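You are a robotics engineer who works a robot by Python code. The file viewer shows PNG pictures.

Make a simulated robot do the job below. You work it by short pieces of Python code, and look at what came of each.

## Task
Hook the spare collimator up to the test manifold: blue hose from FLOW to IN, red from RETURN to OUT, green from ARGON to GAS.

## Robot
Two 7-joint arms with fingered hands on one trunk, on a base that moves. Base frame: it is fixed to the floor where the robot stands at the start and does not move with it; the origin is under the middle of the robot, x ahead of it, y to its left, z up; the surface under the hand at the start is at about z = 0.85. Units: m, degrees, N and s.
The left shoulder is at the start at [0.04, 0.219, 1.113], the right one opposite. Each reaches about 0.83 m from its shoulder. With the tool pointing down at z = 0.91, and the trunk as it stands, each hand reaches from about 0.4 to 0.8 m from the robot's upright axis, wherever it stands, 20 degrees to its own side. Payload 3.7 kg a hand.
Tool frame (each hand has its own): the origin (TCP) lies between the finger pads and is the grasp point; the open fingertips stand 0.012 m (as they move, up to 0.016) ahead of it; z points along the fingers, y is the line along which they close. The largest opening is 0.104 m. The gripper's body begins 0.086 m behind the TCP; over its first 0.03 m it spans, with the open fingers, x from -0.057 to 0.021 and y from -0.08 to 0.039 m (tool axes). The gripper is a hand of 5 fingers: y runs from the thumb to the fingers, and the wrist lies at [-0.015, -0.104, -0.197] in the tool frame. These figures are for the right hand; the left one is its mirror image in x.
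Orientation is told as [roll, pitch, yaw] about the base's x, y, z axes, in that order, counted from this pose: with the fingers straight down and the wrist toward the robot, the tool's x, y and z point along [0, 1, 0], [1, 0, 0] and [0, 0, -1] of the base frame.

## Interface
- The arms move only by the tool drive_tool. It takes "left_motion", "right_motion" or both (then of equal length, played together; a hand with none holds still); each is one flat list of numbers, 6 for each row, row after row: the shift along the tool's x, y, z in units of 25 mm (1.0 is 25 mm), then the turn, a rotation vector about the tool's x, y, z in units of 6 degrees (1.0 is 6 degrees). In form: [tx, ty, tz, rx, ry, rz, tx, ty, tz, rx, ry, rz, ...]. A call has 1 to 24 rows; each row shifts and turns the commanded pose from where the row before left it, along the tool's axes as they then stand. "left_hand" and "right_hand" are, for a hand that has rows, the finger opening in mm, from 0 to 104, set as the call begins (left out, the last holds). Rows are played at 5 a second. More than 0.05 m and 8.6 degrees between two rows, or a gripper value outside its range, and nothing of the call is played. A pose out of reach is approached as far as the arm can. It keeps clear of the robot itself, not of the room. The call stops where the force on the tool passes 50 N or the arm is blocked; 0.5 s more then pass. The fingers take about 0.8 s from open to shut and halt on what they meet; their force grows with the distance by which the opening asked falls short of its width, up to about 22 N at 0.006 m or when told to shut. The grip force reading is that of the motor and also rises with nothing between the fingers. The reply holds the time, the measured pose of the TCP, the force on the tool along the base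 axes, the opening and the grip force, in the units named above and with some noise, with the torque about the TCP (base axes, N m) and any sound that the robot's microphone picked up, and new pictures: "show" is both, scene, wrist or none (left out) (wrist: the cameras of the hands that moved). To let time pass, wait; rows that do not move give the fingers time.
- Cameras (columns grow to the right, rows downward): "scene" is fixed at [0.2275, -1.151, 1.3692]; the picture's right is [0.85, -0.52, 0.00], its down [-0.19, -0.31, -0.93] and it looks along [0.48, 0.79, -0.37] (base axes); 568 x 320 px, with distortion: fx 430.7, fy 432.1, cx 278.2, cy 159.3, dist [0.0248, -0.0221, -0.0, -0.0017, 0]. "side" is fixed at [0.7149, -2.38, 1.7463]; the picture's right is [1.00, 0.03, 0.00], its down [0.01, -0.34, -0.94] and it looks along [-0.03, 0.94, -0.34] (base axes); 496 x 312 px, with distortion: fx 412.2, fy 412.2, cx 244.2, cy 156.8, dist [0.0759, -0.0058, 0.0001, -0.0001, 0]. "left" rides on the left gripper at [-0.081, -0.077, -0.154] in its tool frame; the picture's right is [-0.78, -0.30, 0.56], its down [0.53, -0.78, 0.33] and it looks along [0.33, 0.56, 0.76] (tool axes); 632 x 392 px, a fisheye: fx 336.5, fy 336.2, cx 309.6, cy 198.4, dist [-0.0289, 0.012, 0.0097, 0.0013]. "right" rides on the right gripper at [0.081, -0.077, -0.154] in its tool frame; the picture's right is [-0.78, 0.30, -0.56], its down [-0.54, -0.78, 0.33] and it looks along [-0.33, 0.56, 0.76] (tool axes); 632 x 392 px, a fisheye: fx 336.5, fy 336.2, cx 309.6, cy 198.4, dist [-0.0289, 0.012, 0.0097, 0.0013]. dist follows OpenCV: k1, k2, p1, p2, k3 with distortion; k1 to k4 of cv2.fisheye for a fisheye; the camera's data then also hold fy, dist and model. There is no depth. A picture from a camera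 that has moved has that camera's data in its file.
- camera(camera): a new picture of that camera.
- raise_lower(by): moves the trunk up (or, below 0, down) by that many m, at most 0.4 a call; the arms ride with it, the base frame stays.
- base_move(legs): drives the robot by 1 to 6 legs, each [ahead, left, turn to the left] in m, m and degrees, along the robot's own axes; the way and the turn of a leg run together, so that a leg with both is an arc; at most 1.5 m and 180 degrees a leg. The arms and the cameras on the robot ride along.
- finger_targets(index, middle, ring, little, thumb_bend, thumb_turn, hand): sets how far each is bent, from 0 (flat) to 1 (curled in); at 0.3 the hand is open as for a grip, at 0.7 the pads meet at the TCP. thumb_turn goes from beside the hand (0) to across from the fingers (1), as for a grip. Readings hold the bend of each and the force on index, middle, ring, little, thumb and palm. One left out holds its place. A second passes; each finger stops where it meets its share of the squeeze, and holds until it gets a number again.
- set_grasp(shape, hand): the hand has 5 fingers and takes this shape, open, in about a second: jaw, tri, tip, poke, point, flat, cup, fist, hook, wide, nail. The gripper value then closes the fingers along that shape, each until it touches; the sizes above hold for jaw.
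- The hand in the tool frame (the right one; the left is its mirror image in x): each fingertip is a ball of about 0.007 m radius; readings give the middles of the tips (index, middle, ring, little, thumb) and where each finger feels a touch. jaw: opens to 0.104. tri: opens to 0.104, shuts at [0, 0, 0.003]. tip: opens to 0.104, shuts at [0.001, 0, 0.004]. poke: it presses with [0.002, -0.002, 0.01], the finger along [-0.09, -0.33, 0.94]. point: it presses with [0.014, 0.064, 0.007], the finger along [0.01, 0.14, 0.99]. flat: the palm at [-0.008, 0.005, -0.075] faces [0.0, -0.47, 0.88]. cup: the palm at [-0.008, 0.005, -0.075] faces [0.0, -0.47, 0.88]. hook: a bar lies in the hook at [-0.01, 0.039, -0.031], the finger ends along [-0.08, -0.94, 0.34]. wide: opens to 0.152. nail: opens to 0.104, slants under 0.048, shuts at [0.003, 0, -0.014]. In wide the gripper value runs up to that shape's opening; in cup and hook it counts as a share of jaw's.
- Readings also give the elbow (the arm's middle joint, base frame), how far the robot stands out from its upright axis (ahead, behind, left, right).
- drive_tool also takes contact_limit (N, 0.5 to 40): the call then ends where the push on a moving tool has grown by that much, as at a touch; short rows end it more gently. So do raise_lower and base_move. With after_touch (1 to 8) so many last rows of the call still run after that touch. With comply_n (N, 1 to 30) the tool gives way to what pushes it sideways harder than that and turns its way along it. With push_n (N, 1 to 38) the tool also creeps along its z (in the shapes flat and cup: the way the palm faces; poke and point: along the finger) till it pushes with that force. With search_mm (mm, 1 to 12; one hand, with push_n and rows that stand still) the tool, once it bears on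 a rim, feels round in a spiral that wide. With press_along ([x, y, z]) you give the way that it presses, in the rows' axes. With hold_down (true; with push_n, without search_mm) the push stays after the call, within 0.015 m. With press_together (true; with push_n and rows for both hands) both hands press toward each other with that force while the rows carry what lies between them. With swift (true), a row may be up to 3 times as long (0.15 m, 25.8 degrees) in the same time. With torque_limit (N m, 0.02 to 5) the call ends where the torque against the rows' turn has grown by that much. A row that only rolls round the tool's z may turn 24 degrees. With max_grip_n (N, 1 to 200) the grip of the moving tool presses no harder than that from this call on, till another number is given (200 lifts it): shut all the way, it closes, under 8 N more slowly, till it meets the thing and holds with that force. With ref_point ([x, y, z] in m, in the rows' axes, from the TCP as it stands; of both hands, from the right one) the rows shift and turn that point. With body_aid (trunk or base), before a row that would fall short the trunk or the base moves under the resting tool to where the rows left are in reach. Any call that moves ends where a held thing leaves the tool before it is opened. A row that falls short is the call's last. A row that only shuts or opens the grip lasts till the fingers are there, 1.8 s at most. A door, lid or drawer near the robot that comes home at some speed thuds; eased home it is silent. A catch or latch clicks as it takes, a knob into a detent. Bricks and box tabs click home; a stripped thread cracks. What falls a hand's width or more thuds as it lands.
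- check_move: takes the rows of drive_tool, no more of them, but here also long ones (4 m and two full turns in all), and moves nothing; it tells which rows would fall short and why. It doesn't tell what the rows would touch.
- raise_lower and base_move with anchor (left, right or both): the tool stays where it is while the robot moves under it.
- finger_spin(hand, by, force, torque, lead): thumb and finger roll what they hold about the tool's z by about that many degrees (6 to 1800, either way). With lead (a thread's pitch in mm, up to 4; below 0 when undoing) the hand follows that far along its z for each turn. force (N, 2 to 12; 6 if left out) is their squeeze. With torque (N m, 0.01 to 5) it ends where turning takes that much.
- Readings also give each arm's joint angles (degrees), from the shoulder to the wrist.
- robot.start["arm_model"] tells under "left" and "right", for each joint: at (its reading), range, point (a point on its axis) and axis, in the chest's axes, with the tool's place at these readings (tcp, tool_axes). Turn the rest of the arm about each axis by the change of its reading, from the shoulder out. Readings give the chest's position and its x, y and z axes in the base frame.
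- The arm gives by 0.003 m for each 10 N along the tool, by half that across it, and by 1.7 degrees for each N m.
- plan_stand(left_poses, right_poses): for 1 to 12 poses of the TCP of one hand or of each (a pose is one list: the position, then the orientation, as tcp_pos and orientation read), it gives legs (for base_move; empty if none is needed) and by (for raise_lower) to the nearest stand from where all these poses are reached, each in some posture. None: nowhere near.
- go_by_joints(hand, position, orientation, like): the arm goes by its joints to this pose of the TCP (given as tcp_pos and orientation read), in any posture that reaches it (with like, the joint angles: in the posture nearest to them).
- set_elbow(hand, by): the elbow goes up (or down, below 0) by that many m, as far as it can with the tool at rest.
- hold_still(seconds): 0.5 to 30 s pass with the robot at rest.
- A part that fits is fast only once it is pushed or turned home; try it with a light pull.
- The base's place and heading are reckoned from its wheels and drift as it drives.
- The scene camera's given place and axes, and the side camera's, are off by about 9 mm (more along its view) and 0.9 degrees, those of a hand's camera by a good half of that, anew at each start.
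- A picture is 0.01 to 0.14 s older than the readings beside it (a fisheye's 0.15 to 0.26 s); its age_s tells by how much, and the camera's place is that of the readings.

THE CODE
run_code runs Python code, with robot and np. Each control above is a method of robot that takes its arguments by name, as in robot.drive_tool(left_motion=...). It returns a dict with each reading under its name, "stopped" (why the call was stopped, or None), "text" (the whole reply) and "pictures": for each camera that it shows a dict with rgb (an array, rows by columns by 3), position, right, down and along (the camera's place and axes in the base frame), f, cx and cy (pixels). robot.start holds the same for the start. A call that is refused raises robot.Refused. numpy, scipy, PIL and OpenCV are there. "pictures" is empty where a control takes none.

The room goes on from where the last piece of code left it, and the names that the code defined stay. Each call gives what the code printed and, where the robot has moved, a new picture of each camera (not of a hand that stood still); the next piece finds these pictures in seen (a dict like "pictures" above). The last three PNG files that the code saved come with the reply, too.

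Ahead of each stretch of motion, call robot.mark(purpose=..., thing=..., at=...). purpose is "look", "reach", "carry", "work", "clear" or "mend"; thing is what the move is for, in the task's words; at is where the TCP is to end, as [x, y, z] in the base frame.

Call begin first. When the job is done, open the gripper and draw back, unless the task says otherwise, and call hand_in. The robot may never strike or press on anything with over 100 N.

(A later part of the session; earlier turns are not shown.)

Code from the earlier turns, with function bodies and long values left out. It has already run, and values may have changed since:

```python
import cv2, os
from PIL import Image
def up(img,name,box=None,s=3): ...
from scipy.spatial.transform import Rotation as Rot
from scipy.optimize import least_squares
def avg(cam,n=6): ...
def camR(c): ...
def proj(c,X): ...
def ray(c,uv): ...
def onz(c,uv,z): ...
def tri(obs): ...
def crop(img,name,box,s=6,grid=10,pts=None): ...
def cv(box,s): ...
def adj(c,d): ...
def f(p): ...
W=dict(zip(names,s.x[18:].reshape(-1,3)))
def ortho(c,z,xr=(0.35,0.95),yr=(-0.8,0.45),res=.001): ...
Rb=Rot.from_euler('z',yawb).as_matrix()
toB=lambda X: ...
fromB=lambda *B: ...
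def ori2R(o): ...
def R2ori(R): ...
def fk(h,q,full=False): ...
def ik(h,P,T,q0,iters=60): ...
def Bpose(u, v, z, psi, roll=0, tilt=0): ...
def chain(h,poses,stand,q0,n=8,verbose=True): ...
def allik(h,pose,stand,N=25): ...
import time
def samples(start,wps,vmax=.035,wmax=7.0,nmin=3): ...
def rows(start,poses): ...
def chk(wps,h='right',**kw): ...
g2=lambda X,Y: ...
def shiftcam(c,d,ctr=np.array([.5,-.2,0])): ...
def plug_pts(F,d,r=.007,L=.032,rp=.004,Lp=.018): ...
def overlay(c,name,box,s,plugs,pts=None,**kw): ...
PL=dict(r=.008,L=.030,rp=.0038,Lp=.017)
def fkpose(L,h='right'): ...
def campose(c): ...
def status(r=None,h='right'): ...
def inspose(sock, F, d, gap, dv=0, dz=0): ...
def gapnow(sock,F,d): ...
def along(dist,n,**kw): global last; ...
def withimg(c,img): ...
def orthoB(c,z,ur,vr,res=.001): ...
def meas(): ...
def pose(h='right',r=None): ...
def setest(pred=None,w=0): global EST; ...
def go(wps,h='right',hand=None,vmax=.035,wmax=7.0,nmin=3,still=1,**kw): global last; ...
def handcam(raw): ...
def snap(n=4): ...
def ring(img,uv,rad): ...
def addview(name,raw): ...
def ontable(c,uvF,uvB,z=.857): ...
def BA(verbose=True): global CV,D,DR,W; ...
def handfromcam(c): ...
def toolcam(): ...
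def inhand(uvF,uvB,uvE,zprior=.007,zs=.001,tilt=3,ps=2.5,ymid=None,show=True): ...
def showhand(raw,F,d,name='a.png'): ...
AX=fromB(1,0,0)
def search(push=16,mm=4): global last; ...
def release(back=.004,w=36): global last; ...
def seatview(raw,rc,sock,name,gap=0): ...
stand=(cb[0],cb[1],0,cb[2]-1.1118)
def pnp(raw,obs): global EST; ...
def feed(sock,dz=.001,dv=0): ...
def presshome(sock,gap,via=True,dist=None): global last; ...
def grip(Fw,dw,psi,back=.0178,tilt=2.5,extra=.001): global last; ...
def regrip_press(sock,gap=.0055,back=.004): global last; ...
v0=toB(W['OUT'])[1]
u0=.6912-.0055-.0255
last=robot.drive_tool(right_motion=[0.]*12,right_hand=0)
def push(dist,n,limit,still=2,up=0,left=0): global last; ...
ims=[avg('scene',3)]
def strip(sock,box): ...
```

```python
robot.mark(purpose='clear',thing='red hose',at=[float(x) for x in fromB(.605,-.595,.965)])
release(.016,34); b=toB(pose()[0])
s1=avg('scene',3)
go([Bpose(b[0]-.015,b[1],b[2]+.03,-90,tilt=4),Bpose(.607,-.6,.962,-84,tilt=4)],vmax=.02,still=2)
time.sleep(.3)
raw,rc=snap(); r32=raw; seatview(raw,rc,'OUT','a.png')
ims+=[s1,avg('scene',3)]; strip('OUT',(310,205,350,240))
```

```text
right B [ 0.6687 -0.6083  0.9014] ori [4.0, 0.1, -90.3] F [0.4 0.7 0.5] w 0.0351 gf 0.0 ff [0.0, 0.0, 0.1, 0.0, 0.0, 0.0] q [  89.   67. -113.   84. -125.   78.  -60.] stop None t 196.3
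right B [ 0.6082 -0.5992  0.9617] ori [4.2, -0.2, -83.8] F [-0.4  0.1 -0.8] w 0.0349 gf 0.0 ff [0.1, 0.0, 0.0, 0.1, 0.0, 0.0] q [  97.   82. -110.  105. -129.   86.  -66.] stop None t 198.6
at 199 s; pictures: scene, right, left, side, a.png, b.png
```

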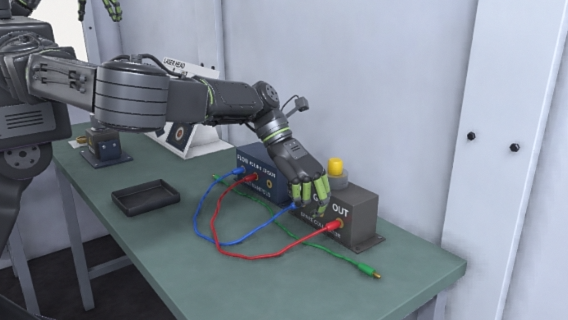

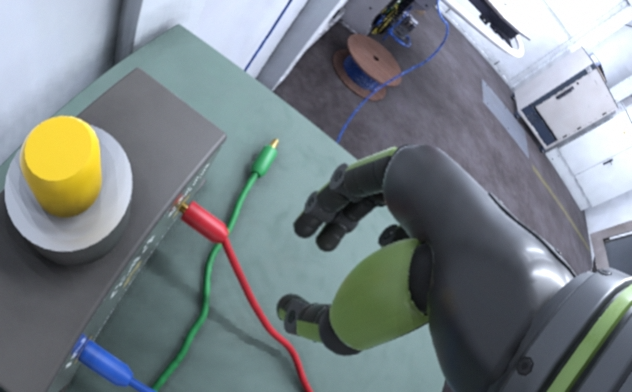

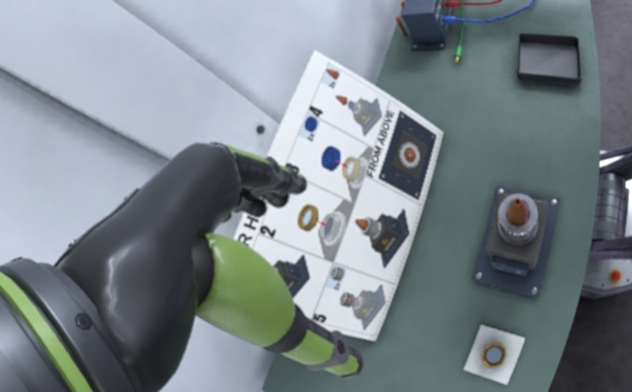

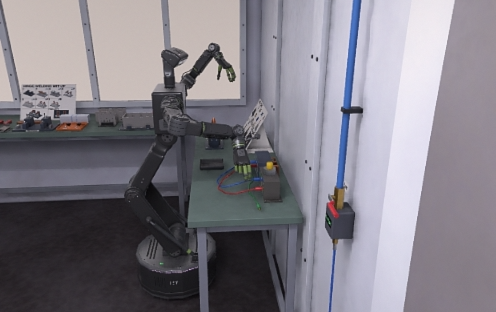

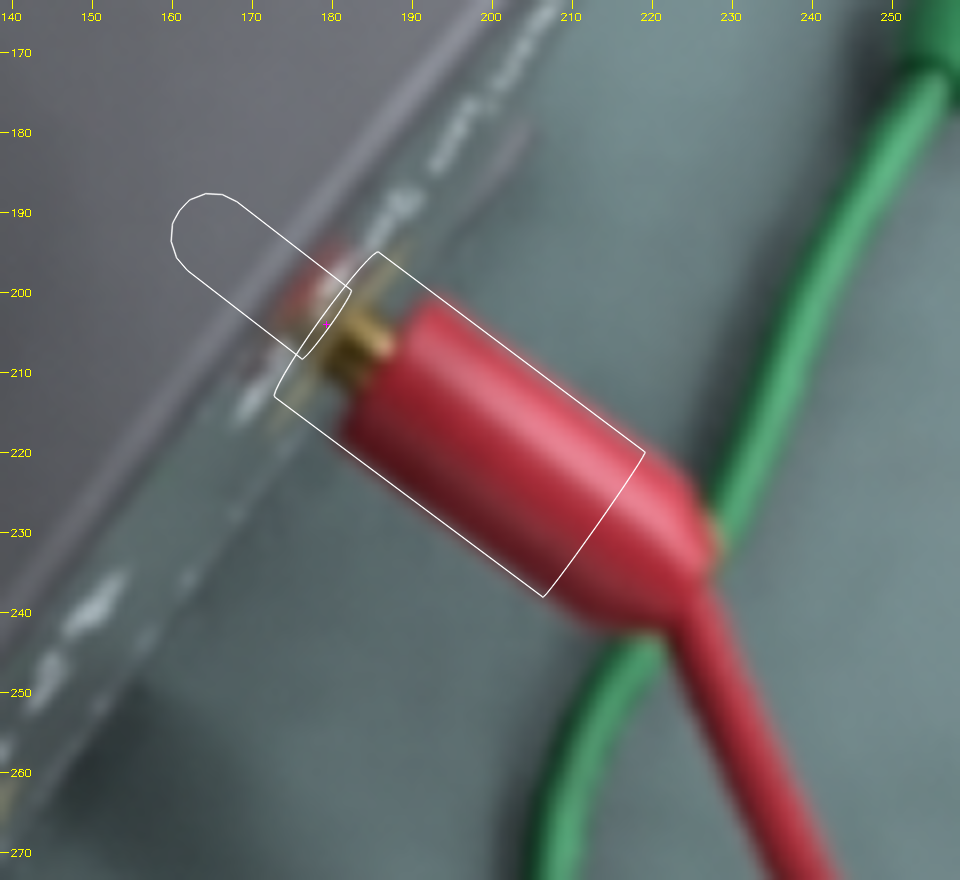

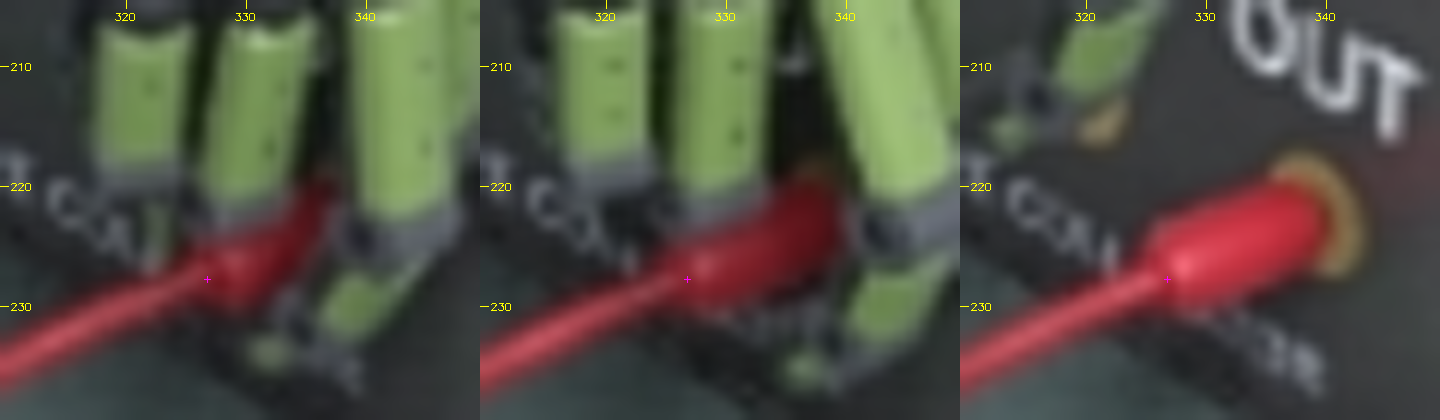

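```python
import inspect
print(status())
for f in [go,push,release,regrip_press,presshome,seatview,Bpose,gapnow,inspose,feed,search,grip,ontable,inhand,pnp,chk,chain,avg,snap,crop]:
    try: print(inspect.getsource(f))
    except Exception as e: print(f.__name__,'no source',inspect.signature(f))
from PIL import Image
sc=avg('scene',4)
print(type(sc))
```

```text
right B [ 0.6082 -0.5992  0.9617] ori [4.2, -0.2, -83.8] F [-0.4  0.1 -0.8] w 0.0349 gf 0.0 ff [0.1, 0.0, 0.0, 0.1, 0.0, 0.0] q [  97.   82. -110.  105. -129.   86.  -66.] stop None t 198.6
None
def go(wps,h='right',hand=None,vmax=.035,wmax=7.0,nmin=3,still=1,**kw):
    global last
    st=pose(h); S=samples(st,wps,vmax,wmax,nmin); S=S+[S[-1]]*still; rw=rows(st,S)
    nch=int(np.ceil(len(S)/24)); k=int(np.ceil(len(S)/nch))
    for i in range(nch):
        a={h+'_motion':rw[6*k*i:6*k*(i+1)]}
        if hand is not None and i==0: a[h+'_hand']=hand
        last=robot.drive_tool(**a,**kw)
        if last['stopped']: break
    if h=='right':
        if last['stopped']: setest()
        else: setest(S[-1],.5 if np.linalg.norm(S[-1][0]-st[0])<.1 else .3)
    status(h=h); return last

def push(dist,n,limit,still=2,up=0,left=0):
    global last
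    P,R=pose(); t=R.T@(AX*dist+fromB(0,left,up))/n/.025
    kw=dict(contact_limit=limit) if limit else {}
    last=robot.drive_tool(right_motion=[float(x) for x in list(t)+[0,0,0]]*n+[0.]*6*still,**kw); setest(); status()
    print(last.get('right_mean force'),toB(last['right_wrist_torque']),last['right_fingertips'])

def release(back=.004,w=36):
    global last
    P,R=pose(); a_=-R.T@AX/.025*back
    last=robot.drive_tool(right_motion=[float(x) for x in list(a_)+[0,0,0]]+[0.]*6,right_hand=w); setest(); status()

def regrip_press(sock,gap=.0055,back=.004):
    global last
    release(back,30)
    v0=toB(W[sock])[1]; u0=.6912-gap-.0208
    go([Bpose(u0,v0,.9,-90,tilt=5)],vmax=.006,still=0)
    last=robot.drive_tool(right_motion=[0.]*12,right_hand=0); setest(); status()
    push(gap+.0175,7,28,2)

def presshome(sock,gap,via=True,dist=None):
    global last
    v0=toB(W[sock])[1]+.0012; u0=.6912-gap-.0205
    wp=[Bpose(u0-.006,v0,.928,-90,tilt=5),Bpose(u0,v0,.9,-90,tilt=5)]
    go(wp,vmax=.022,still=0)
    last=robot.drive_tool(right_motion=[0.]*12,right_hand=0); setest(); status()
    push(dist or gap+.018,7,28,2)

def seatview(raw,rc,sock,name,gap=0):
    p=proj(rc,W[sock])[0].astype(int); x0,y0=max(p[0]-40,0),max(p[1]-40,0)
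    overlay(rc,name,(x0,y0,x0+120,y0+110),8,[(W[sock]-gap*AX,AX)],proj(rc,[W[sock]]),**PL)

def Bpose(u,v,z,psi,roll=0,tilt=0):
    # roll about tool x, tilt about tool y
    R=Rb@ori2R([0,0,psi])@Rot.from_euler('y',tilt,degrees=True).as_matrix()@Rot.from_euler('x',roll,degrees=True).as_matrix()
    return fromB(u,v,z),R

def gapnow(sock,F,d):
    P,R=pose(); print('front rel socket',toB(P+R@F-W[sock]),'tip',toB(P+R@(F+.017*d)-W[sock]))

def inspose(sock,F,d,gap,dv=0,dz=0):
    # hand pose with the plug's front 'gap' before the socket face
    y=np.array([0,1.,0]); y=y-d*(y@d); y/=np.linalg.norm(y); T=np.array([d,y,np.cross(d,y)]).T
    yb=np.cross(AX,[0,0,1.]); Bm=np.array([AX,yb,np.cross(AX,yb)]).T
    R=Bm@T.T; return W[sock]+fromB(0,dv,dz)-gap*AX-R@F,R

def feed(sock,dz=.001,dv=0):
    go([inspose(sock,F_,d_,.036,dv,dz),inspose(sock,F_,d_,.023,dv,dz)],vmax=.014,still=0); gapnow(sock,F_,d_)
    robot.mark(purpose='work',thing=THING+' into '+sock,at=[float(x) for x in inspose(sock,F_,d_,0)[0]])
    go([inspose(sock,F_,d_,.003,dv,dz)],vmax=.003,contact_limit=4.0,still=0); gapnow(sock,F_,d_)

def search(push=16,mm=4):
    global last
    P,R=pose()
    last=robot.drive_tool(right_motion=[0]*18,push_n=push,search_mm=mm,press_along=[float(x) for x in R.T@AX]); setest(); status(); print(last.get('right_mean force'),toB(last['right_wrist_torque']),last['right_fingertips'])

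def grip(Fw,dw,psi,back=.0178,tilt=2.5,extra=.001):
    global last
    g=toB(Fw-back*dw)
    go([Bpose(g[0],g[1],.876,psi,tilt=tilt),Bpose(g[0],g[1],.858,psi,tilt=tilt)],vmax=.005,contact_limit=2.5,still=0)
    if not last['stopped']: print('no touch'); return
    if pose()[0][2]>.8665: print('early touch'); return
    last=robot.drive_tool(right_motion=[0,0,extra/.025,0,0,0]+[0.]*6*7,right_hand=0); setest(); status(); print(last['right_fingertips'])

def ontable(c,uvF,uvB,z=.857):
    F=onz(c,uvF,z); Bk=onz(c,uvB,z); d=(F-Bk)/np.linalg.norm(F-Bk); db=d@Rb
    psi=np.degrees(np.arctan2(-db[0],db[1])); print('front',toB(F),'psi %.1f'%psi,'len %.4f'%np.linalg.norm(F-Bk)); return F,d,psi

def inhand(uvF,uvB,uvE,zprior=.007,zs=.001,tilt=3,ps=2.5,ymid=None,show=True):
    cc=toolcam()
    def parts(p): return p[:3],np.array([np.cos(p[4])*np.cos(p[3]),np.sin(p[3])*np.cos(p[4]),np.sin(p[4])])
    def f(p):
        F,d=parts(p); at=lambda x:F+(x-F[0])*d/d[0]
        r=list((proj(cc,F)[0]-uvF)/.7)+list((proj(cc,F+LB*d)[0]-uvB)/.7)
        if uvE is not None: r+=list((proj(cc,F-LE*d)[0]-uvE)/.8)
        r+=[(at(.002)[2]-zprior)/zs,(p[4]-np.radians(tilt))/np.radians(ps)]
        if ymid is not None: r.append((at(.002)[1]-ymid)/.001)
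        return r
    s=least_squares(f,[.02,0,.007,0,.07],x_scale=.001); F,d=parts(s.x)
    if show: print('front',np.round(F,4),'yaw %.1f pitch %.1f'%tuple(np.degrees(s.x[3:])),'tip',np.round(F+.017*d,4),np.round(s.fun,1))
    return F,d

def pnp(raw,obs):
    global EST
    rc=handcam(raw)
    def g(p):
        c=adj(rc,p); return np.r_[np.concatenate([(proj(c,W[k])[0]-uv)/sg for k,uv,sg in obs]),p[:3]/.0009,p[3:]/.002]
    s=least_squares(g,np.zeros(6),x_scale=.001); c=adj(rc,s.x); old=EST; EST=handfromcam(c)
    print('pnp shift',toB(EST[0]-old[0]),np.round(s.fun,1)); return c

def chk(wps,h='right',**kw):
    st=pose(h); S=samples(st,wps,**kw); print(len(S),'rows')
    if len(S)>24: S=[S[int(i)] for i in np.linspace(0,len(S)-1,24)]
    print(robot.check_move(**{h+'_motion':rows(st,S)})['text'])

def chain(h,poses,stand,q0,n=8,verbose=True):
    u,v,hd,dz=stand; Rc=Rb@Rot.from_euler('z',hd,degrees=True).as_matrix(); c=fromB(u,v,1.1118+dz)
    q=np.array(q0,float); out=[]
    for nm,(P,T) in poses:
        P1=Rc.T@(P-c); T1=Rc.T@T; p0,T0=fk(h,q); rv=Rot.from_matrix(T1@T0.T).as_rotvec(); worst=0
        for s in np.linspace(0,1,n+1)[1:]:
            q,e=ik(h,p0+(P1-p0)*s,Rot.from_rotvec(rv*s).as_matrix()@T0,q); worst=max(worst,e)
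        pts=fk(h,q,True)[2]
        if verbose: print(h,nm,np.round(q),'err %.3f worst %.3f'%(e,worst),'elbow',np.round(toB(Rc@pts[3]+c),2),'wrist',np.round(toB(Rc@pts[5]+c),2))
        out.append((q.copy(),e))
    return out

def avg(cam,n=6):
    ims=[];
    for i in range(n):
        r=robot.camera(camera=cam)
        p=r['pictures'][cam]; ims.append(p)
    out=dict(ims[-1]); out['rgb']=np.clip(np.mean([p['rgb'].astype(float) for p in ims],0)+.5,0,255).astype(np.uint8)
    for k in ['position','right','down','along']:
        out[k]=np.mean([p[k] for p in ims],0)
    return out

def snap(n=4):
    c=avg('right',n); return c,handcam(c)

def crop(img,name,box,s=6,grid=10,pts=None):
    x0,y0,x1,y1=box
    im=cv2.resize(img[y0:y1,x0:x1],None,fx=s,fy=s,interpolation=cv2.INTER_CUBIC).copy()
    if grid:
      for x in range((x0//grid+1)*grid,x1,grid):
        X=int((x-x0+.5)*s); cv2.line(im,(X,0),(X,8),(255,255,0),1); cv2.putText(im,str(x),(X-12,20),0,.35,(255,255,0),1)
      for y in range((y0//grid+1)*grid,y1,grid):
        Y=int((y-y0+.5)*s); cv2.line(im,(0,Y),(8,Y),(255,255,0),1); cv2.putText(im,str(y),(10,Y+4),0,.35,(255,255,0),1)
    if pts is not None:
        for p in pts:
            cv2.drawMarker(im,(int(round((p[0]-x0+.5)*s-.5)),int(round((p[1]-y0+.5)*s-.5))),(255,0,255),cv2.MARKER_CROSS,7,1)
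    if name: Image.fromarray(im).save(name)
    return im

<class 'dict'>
at 199 s; pictures: none, as the robot has not moved
```

```python
raw,rc=snap()
Image.fromarray(cv2.resize(raw['rgb'],None,fx=2,fy=2,interpolation=cv2.INTER_CUBIC)).save('r.png')
Image.fromarray(cv2.resize(sc['rgb'],None,fx=2.5,fy=2.5,interpolation=cv2.INTER_CUBIC)).save('s.png')
seatview(raw,rc,'OUT','o.png')
print(stand)
print(PL)
```

```text
(np.float64(0.1961), np.float64(-0.0565), 0, np.float64(0.10960000000000014))
{'r': 0.008, 'L': 0.03, 'rp': 0.0038, 'Lp': 0.017}
at 199 s; pictures: r.png, s.png, o.png
```

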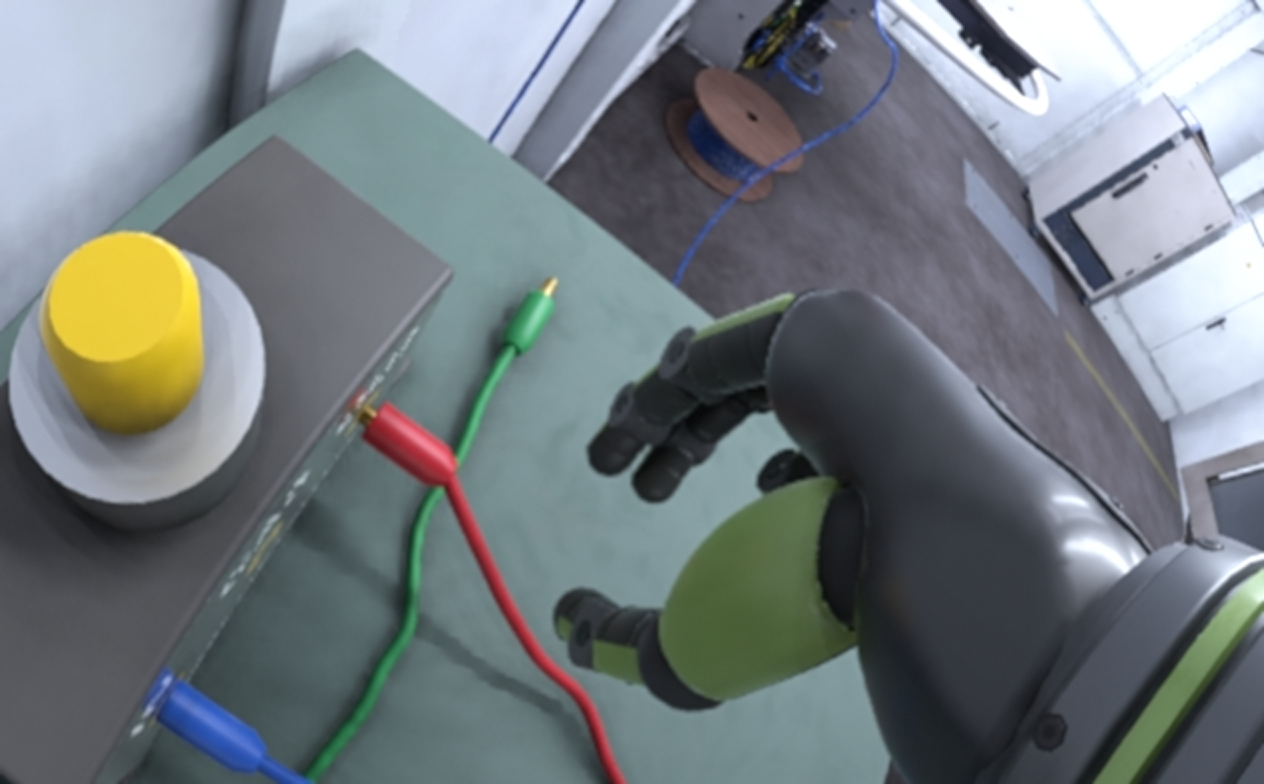

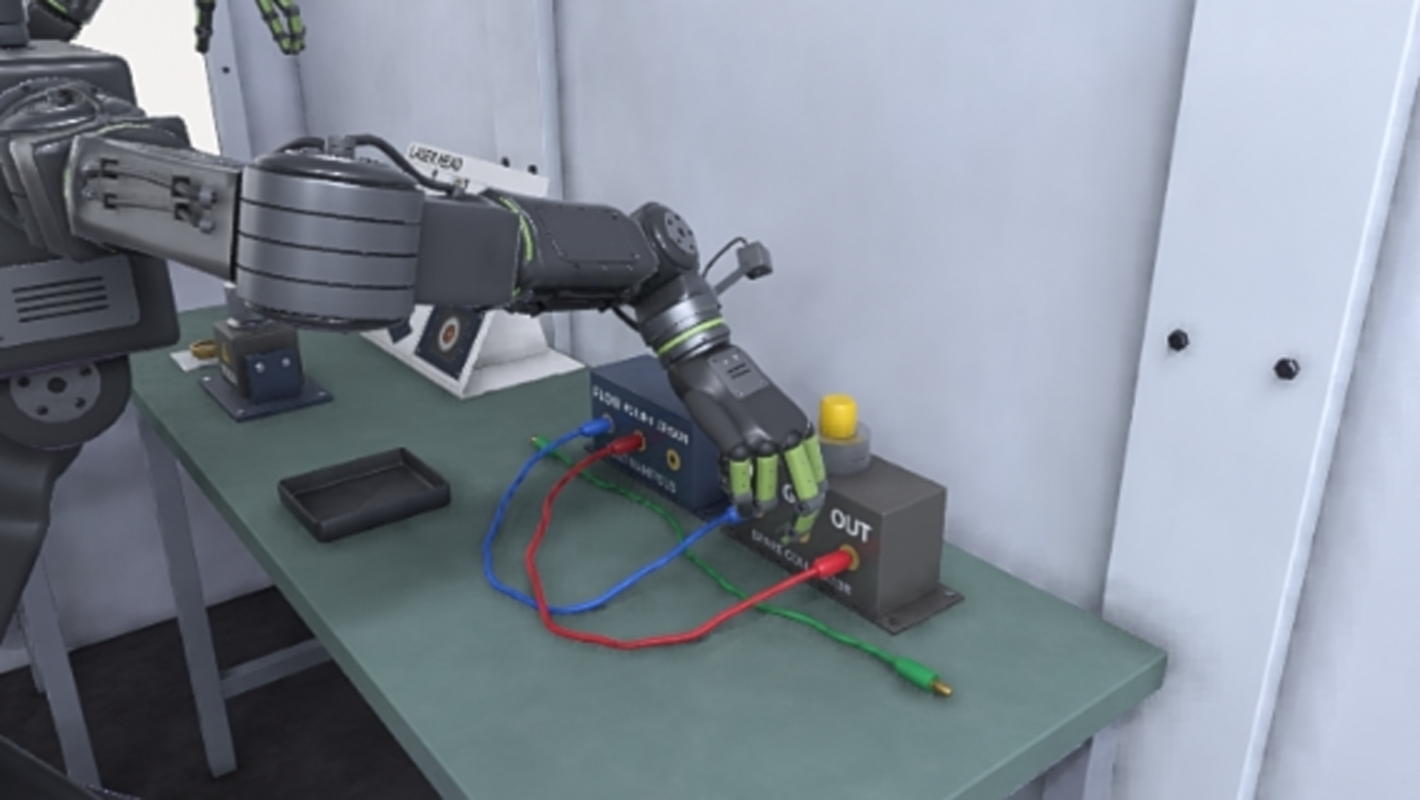

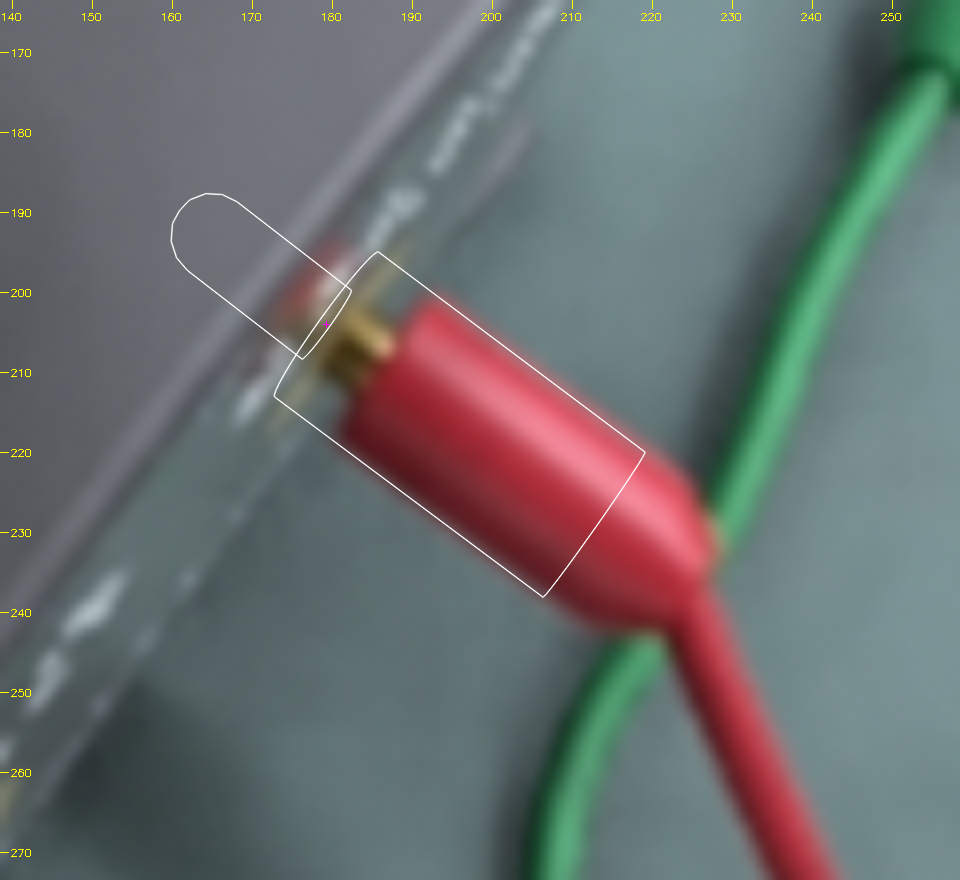

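```python
print(last['text'])
sd=avg('side',4); Image.fromarray(cv2.resize(sd['rgb'],None,fx=3,fy=3,interpolation=cv2.INTER_CUBIC)).save('sd.png')
for vb in [-.28,-.31]:
    st2=(stand[0],vb,0,stand[3]); print('stand',vb)
    ps=[('now',pose()),('OUT',Bpose(.665,-.61,.9,-90,tilt=5)),('OUT+',Bpose(.685,-.61,.9,-90,tilt=5)),('up',Bpose(.62,-.63,.96,-110)),('gR',Bpose(.651,-.72,.862,-180,tilt=2.5)),
        ('p1',Bpose(.64,-.82,.93,-165)),('p2',Bpose(.62,-.93,1.08,-140)),('p3',Bpose(.58,-1.0,1.22,-120)),('r1',Bpose(.52,-.8,1.2,-90)),('r2',Bpose(.55,-.5,1.08,-88)),('preA',Bpose(.595,-.36,.906,-90)),('A',Bpose(.675,-.36,.9,-90)),
        ('f0',Bpose(.6,-.69,.862,0)),('f90',Bpose(.6,-.69,.862,-90)),('preG',Bpose(.595,-.55,.906,-90)),('G',Bpose(.675,-.55,.9,-90))]
    chain('right',ps,st2,last['right_joint angles'])
```

```text
time_s: 198.6
left_tcp_pos: [0.4987, 0.4173, 1.2699]
left_orientation: [-0.1, -0.1, -38.6]
left_wrist_force: [0.3, -0.1, -0.3]
left_mean force: [0.01, -0.16, -0.13]
left_wrist_torque: [0.01, 0.01, -0.03]
left_grip_width: 0.104
left_gripper_force: 0.1
left_shape: jaw
left_bend: [0.3, 0.3, 0.3, 0.3, 0.3, 0.97]
left_finger forces: [0.0, 0.0, 0.1, 0.0, 0.1, 0.0]
left_fingertips: [[-0.006, 0.0579, 0.0031], [0.0105, 0.0587, 0.0038], [0.0273, 0.0593, -0.0002], [0.0429, 0.0569, -0.0192], [0.0004, -0.0588, 0.0022]]
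left_joint angles: [94.4, 82.3, -44.4, 93.7, 114.0, -105.8, -20.0]
left_elbow: [0.2351, 0.4992, 1.2419]
right_tcp_pos: [0.669, -0.5305, 0.9596]
right_orientation: [4.2, -0.2, -77.6]
right_wrist_force: [-0.4, 0.1, -0.8]
right_mean force: [-0.16, -0.03, 0.01]
right_wrist_torque: [-0.01, 0.03, 0.01]
right_grip_width: 0.0349
right_gripper_force: 0.0
right_shape: tri
right_bend: [0.57, 0.57, 0.95, 0.96, 0.57, 1.0]
right_finger forces: [0.1, 0.0, 0.0, 0.1, 0.0, 0.0]
right_fingertips: [[0.0099, 0.0236, 0.0047], [-0.0093, 0.0242, 0.0039], [-0.0246, -0.0079, -0.0556], [-0.0365, -0.0083, -0.0618], [0.0008, -0.025, 0.003]]
right_joint angles: [96.9, 82.2, -110.2, 105.0, -129.3, 86.2, -66.3]
right_elbow: [0.3588, -0.5555, 1.2242]
right joints allow a turn about the tool's z of: [270.0, -80.0]
trunk travel left (down, up): [-0.459, 0.012]
robot x, y, heading: [0.1994, -0.0337, 6.1]
stands out: [0.438, 0.297, 0.589, 0.603]
chest position: [0.202, -0.0383, 1.2232]
chest axes: [[0.9943, 0.107, -0.0011], [-0.107, 0.9943, 0.0], [0.0011, 0.0001, 1.0]]
stand -0.28
right now [  93.   55. -107.  120. -118.  107.  -30.] err 0.000 worst 0.000 elbow [ 0.43 -0.75  1.23] wrist [ 0.57 -0.5   1.16]
right OUT [  86.   48. -109.  101. -121.   98.  -30.] err 0.000 worst 0.000 elbow [ 0.46 -0.72  1.2 ] wrist [ 0.63 -0.51  1.1 ]
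right OUT+ [  86.   45. -108.   96. -121.   97.  -33.] err 0.000 worst 0.000 elbow [ 0.47 -0.71  1.2 ] wrist [ 0.65 -0.51  1.1 ]
right up [  91.   52. -103.  102. -105.  113.  -21.] err 0.000 worst 0.000 elbow [ 0.44 -0.74  1.22] wrist [ 0.64 -0.53  1.16]
right gR [ 75.  41. -97.  43. -86. 107.   3.] err 0.000 worst 0.000 elbow [ 0.48 -0.69  1.16] wrist [ 0.76 -0.7   1.06]
right p1 [  84.   49. -102.   42.  -95.  110.  -23.] err 0.000 worst 0.000 elbow [ 0.46 -0.72  1.19] wrist [ 0.74 -0.78  1.13]
right p2 [ 105.   58. -108.   44. -113.  112.  -62.] err 0.000 worst 0.000 elbow [ 0.41 -0.76  1.26] wrist [ 0.69 -0.85  1.28]
right p3 [ 126.   60. -112.   37. -126.  108.  -99.] err 0.000 worst 0.000 elbow [ 0.38 -0.76  1.32] wrist [ 0.62 -0.9   1.42]
right r1 [ 165.   74. -145.  103. -106.  113.  -81.] err 0.046 worst 0.046 elbow [ 0.28 -0.8   1.31] wrist [ 0.54 -0.71  1.39]
right r2 [ 134.   30. -128.  125.  -73.   96.  -15.] err 0.000 worst 0.000 elbow [ 0.44 -0.64  1.41] wrist [ 0.53 -0.4   1.28]
right preA [ 104.   -0. -130.   96.  -78.   86.   -3.] err 0.000 worst 0.000 elbow [ 0.54 -0.48  1.29] wrist [ 0.58 -0.26  1.1 ]
right A [ 100.   -3. -132.   76.  -79.   88.  -19.] err 0.000 worst 0.000 elbow [ 0.55 -0.47  1.27] wrist [ 0.66 -0.26  1.1 ]
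right f0 [ 110.   85. -145.  113. -141.   30. -121.] err 0.000 worst 0.000 elbow [ 0.28 -0.81  1.22] wrist [ 0.5  -0.7   1.06]
right f90 [  95.   58. -129.  107. -121.   86.  -32.] err 0.000 worst 0.000 elbow [ 0.42 -0.76  1.23] wrist [ 0.58 -0.59  1.06]
right preG [  95.   41. -120.  113. -108.   99.  -15.] err 0.000 worst 0.000 elbow [ 0.49 -0.69  1.23] wrist [ 0.58 -0.45  1.1 ]
right G [  93.   34. -119.   94. -107.   96.  -28.] err 0.000 worst 0.000 elbow [ 0.51 -0.66  1.23] wrist [ 0.66 -0.45  1.1 ]
stand -0.31
right now [  92.   50. -106.  120. -116.  109.  -26.] err 0.000 worst 0.000 elbow [ 0.45 -0.76  1.23] wrist [ 0.57 -0.5   1.16]
right OUT [  85.   43. -108.  101. -119.  101.  -27.] err 0.000 worst 0.000 elbow [ 0.48 -0.73  1.2 ] wrist [ 0.63 -0.51  1.1 ]
right OUT+ [  85.   41. -108.   96. -119.   99.  -30.] err 0.000 worst 0.000 elbow [ 0.48 -0.72  1.2 ] wrist [ 0.65 -0.51  1.1 ]
right up [  91.   48. -104.  103. -102.  113.  -16.] err 0.000 worst 0.000 elbow [ 0.46 -0.75  1.22] wrist [ 0.64 -0.53  1.16]
right gR [ 76.  40. -98.  49. -83. 107.   9.] err 0.000 worst 0.000 elbow [ 0.48 -0.72  1.16] wrist [ 0.76 -0.7   1.06]
right p1 [  84.   50. -102.   50.  -92.  111.  -16.] err 0.000 worst 0.000 elbow [ 0.45 -0.76  1.2 ] wrist [ 0.74 -0.78  1.13]
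right p2 [ 111.   59. -117.   54. -105.  113.  -54.] err 0.000 worst 0.000 elbow [ 0.4  -0.79  1.28] wrist [ 0.69 -0.85  1.28]
right p3 [ 134.   62. -124.   49. -118.  111.  -91.] err 0.000 worst 0.000 elbow [ 0.36 -0.8   1.33] wrist [ 0.62 -0.9   1.42]
right r1 [ 164.   70. -145.  108. -100.  113.  -73.] err 0.046 worst 0.046 elbow [ 0.28 -0.82  1.33] wrist [ 0.54 -0.7   1.39]
right r2 [ 134.   24. -127.  122.  -70.   95.  -13.] err 0.000 worst 0.000 elbow [ 0.46 -0.64  1.42] wrist [ 0.53 -0.4   1.28]
right preA [ 104.   -6. -130.   91.  -75.   86.   -4.] err 0.000 worst 0.000 elbow [ 0.54 -0.48  1.29] wrist [ 0.58 -0.26  1.1 ]
right A [ 100.   -8. -132.   71.  -76.   89.  -19.] err 0.000 worst 0.000 elbow [ 0.54 -0.47  1.26] wrist [ 0.66 -0.26  1.1 ]
right f0 [ 108.   81. -145.  116. -148.   33. -110.] err 0.000 worst 0.000 elbow [ 0.3  -0.84  1.23] wrist [ 0.5  -0.7   1.06]
right f90 [  92.   55. -125.  108. -120.   90.  -28.] err 0.000 worst 0.000 elbow [ 0.43 -0.78  1.22] wrist [ 0.58 -0.59  1.06]
right preG [  92.   36. -116.  112. -106.  102.  -12.] err 0.000 worst 0.000 elbow [ 0.5  -0.7   1.22] wrist [ 0.58 -0.45  1.1 ]
right G [  91.   30. -116.   92. -106.   98.  -25.] err 0.000 worst 0.000 elbow [ 0.52 -0.67  1.22] wrist [ 0.66 -0.45  1.1 ]
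at 199 s; pictures: sd.png
```

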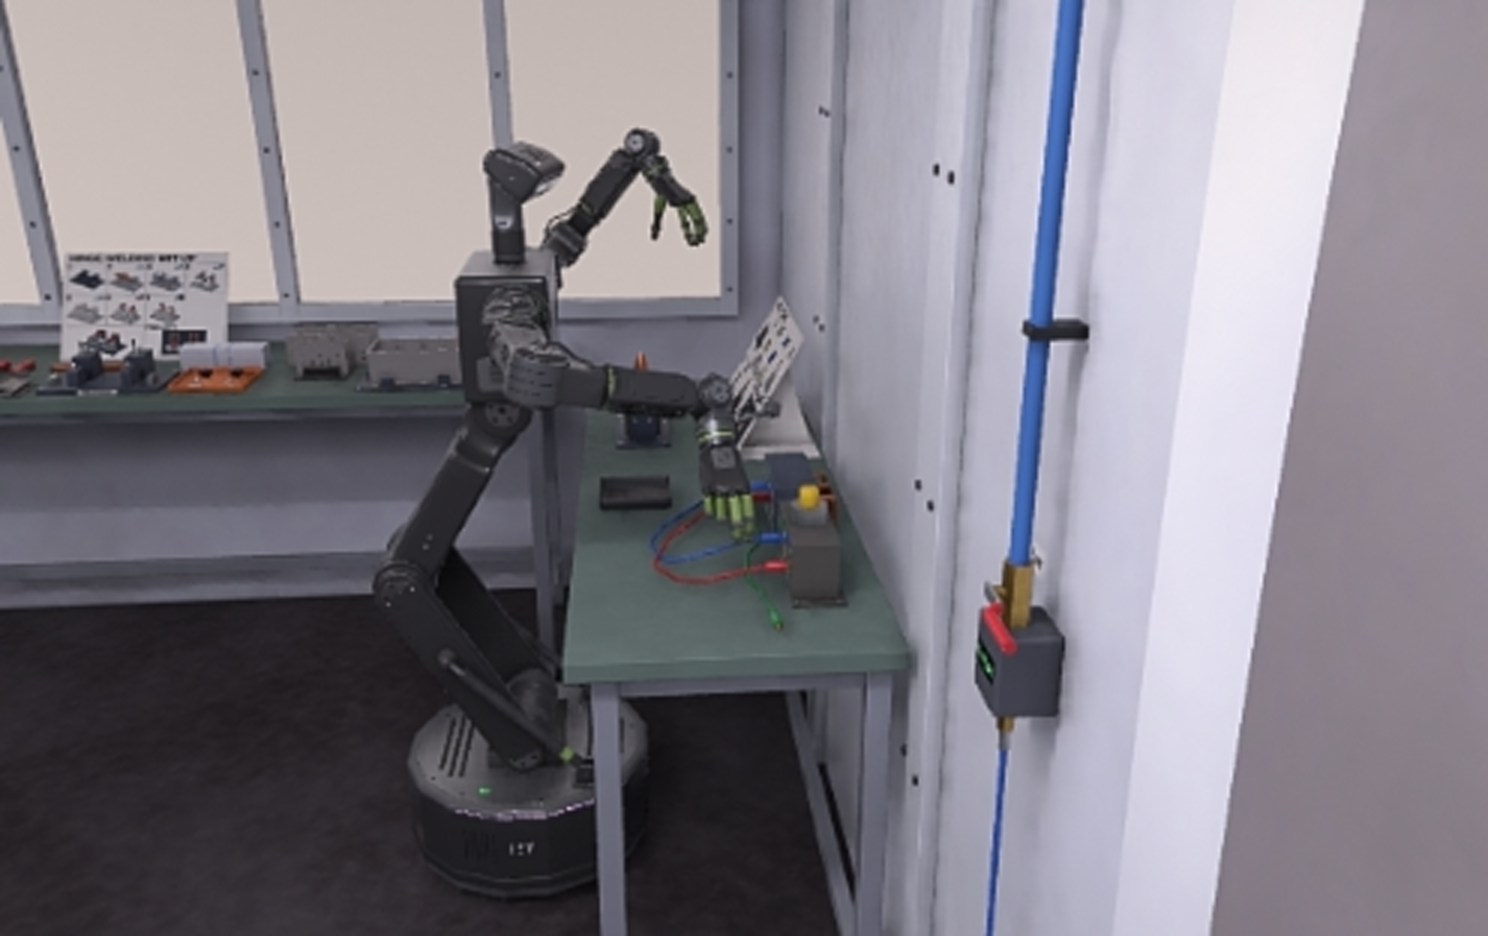

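```python
raw_old,rc_old=snap(8); sc_old=avg('scene',6); P_old=pose()
robot.mark(purpose='mend',thing='red hose plug at OUT, not yet home',at=[float(x) for x in pose()[0]])
last=robot.base_move(legs=[[0,-.235,0]],anchor='right'); setest(); status()
print([l for l in last['text'].split('\n') if any(k in l for k in ['robot x','chest','elbow','left_tcp','stop'])])
raw,rc=snap(8)
Image.fromarray(np.vstack([raw_old['rgb'],raw['rgb']])).save('r.png')
```

```text
right B [ 0.6072 -0.5933  0.9625] ori [4.0, -0.3, -83.9] F [ 0.8 -0.4 -0.3] w 0.0349 gf 0.2 ff [0.1, 0.1, 0.0, 0.1, 0.0, 0.0] q [  94.   52. -108.  120. -116.  107.  -27.] stop None t 203.9
['left_tcp_pos: [0.5233, 0.19, 1.2689]', 'left_elbow: [0.2617, 0.2757, 1.2407]', 'right_elbow: [0.5178, -0.6959, 1.2319]', 'robot x, y, heading: [0.222, -0.2641, 5.9]', 'chest position: [0.224, -0.2657, 1.2235]', 'chest axes: [[0.9944, 0.1058, -0.0016], [-0.1058, 0.9944, -0.0011], [0.0015, 0.0012, 1.0]]']
at 204 s; pictures: scene, right, left, side, r.png
```

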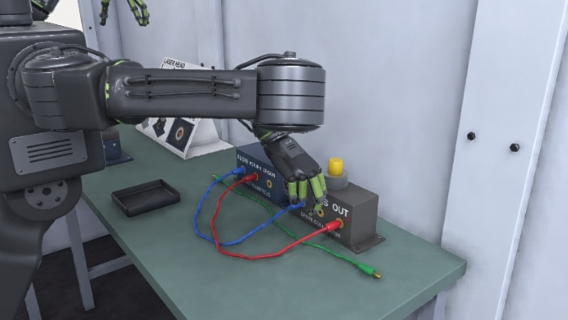

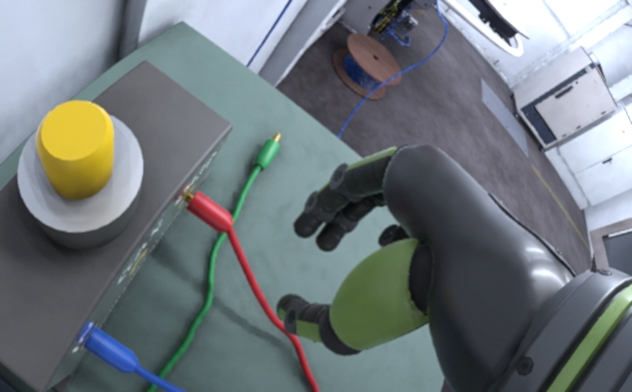

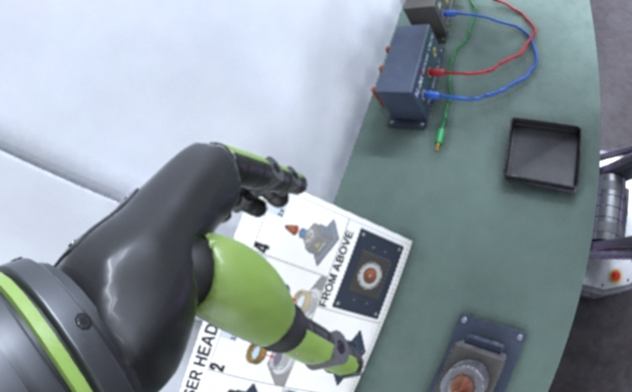

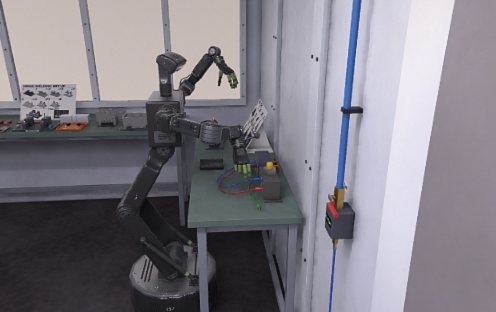

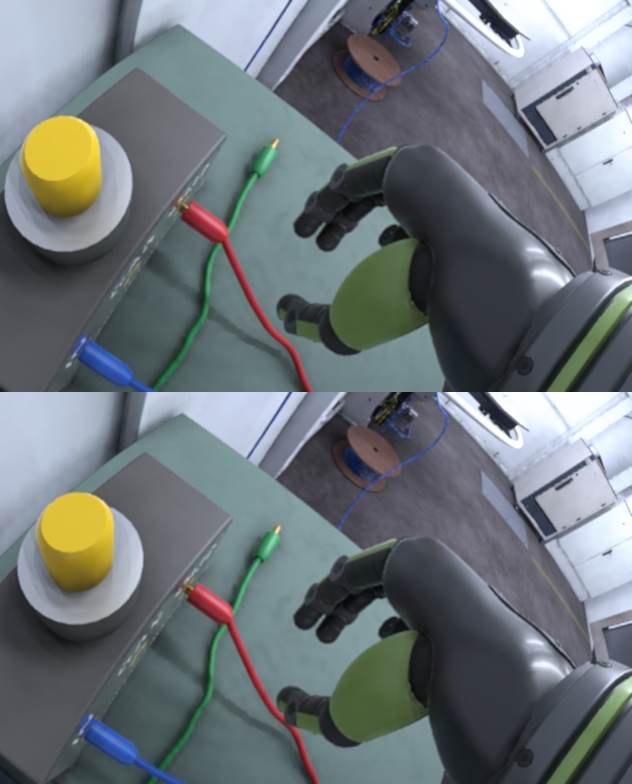

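```python
def match(a,b,p,r=12,s=30,up=4):
    x,y=p; A=cv2.resize(a,None,fx=up,fy=up,interpolation=cv2.INTER_CUBIC); B=cv2.resize(b,None,fx=up,fy=up,interpolation=cv2.INTER_CUBIC)
    T=A[(y-r)*up:(y+r+1)*up,(x-r)*up:(x+r+1)*up]
    x0,y0=max(x-r-s,0),max(y-r-s,0)
    S=B[y0*up:(y+r+s+1)*up,x0*up:(x+r+s+1)*up]
    m=cv2.matchTemplate(S,T,cv2.TM_CCOEFF_NORMED); _,sc_,_,loc=cv2.minMaxLoc(m)
    return np.array([x0+loc[0]/up+r,y0+loc[1]/up+r]),sc_
pts=[((225,135),.95,7),((138,70),.95,7),((178,25),.85,7),((266,156),.857,14),((184,207),.8977,9),((224,235),.8977,7),((84,349),.8977,10),((127,378),.8977,8),((207,305),.853,12),((66,147),1.01,0),((356,62),0.25,18),((552,50),.3,16),((580,150),0.,14)]
obs=[]
for p,z,r in pts:
    if not r: continue
    q,s_=match(raw_old['rgb'],raw['rgb'],p,r); X=onz(rc_old,p,z); obs.append((X,q)); print(p,q,round(s_,3),toB(X))
def g(p):
    c=adj(rc,p); return np.concatenate([proj(c,X)[0]-q for X,q in obs])
s=least_squares(g,np.zeros(6),x_scale=.001,loss='soft_l1',f_scale=.5); print(np.round(s.fun,1))
Pn,Rn=handfromcam(adj(rc,s.x)); Pm,Rm=pose()
print('true',toB(Pn),R2ori(Rb.T@Rn),'read',toB(Pm),R2ori(Rb.T@Rm),'diff',toB(Pn-Pm),np.degrees(Rot.from_matrix(Rn@Rm.T).as_rotvec()))
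print('old',toB(P_old[0]),toB(campose(raw_old)[0]),'new',toB(campose(raw)[0]))
print(proj(rc_old,[W['IN'],W['OUT']]))
crop(raw_old['rgb'],'a.png',(50,310,150,390),9,pts=proj(rc_old,[W['IN'],W['GAS']]))
overlay(adj(rc,s.x),'b.png',(60,290,180,390),8,[(W['IN'],AX)],proj(adj(rc,s.x),[W['IN'],W['GAS']]),**PL)
overlay(adj(rc,s.x),'c.png',(150,160,270,270),8,[(W['OUT']-.006*AX,AX)],proj(adj(rc,s.x),[W['OUT']]),**PL)
```

```text
(225, 135) [230.75 125.5 ] 0.984 [ 0.6916 -0.6457  0.95  ]
(138, 70) [145.75  62.5 ] 0.993 [ 0.7673 -0.6446  0.95  ]
(178, 25) [181.75  22.  ] 0.996 [ 0.8456 -0.8089  0.85  ]
(266, 156) [269.   149.25] 0.992 [ 0.6584 -0.725   0.857 ]
(184, 207) [189.75 196.5 ] 0.978 [ 0.6873 -0.612   0.8977]
(224, 235) [228.75 224.25] 0.995 [ 0.6521 -0.6131  0.8977]
(84, 349) [ 90.25 335.  ] 0.953 [ 0.6888 -0.4911  0.8977]
(127, 378) [132.5 364.5] 0.991 [ 0.6569 -0.4914  0.8977]
(207, 305) [211.5 294. ] 0.991 [ 0.6298 -0.5722  0.853 ]
(356, 62) [355.75  61.25] 0.994 [ 0.561  -2.0362  0.25  ]
(552, 50) [551.25  49.5 ] 0.968 [ -6.4134 -16.5325   0.3   ]
(580, 150) [579.5 149. ] 0.997 [-5.1099 -7.5921  0.    ]
[ 0.1 -0.2  0.2  0.1 -0.1  0.1 -0.2  0.1 -0.  -0.   0.1 -0.3 -0.   0.4
  0.1 -0.2 -0.2  0.3 -0.  -0.2  0.1 -0.1  0.   0.2]
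true [ 0.6067 -0.5892  0.9625] [  4.20722535  -0.27585298 -83.86560023] read [ 0.6072 -0.5933  0.9625] [  4.02606058  -0.25593747 -83.87119774] diff [-0.0006  0.0041  0.    ] [ 0.01897837 -0.18126339  0.00643824]
old [ 0.6082 -0.5992  0.9617] [ 0.61   -0.5981  0.9632] new [ 0.6071 -0.593   0.9631]
[[ 81.52360375 346.06009868]
 [179.31850031 204.06661074]]
at 204 s; pictures: a.png, b.png, c.png
```

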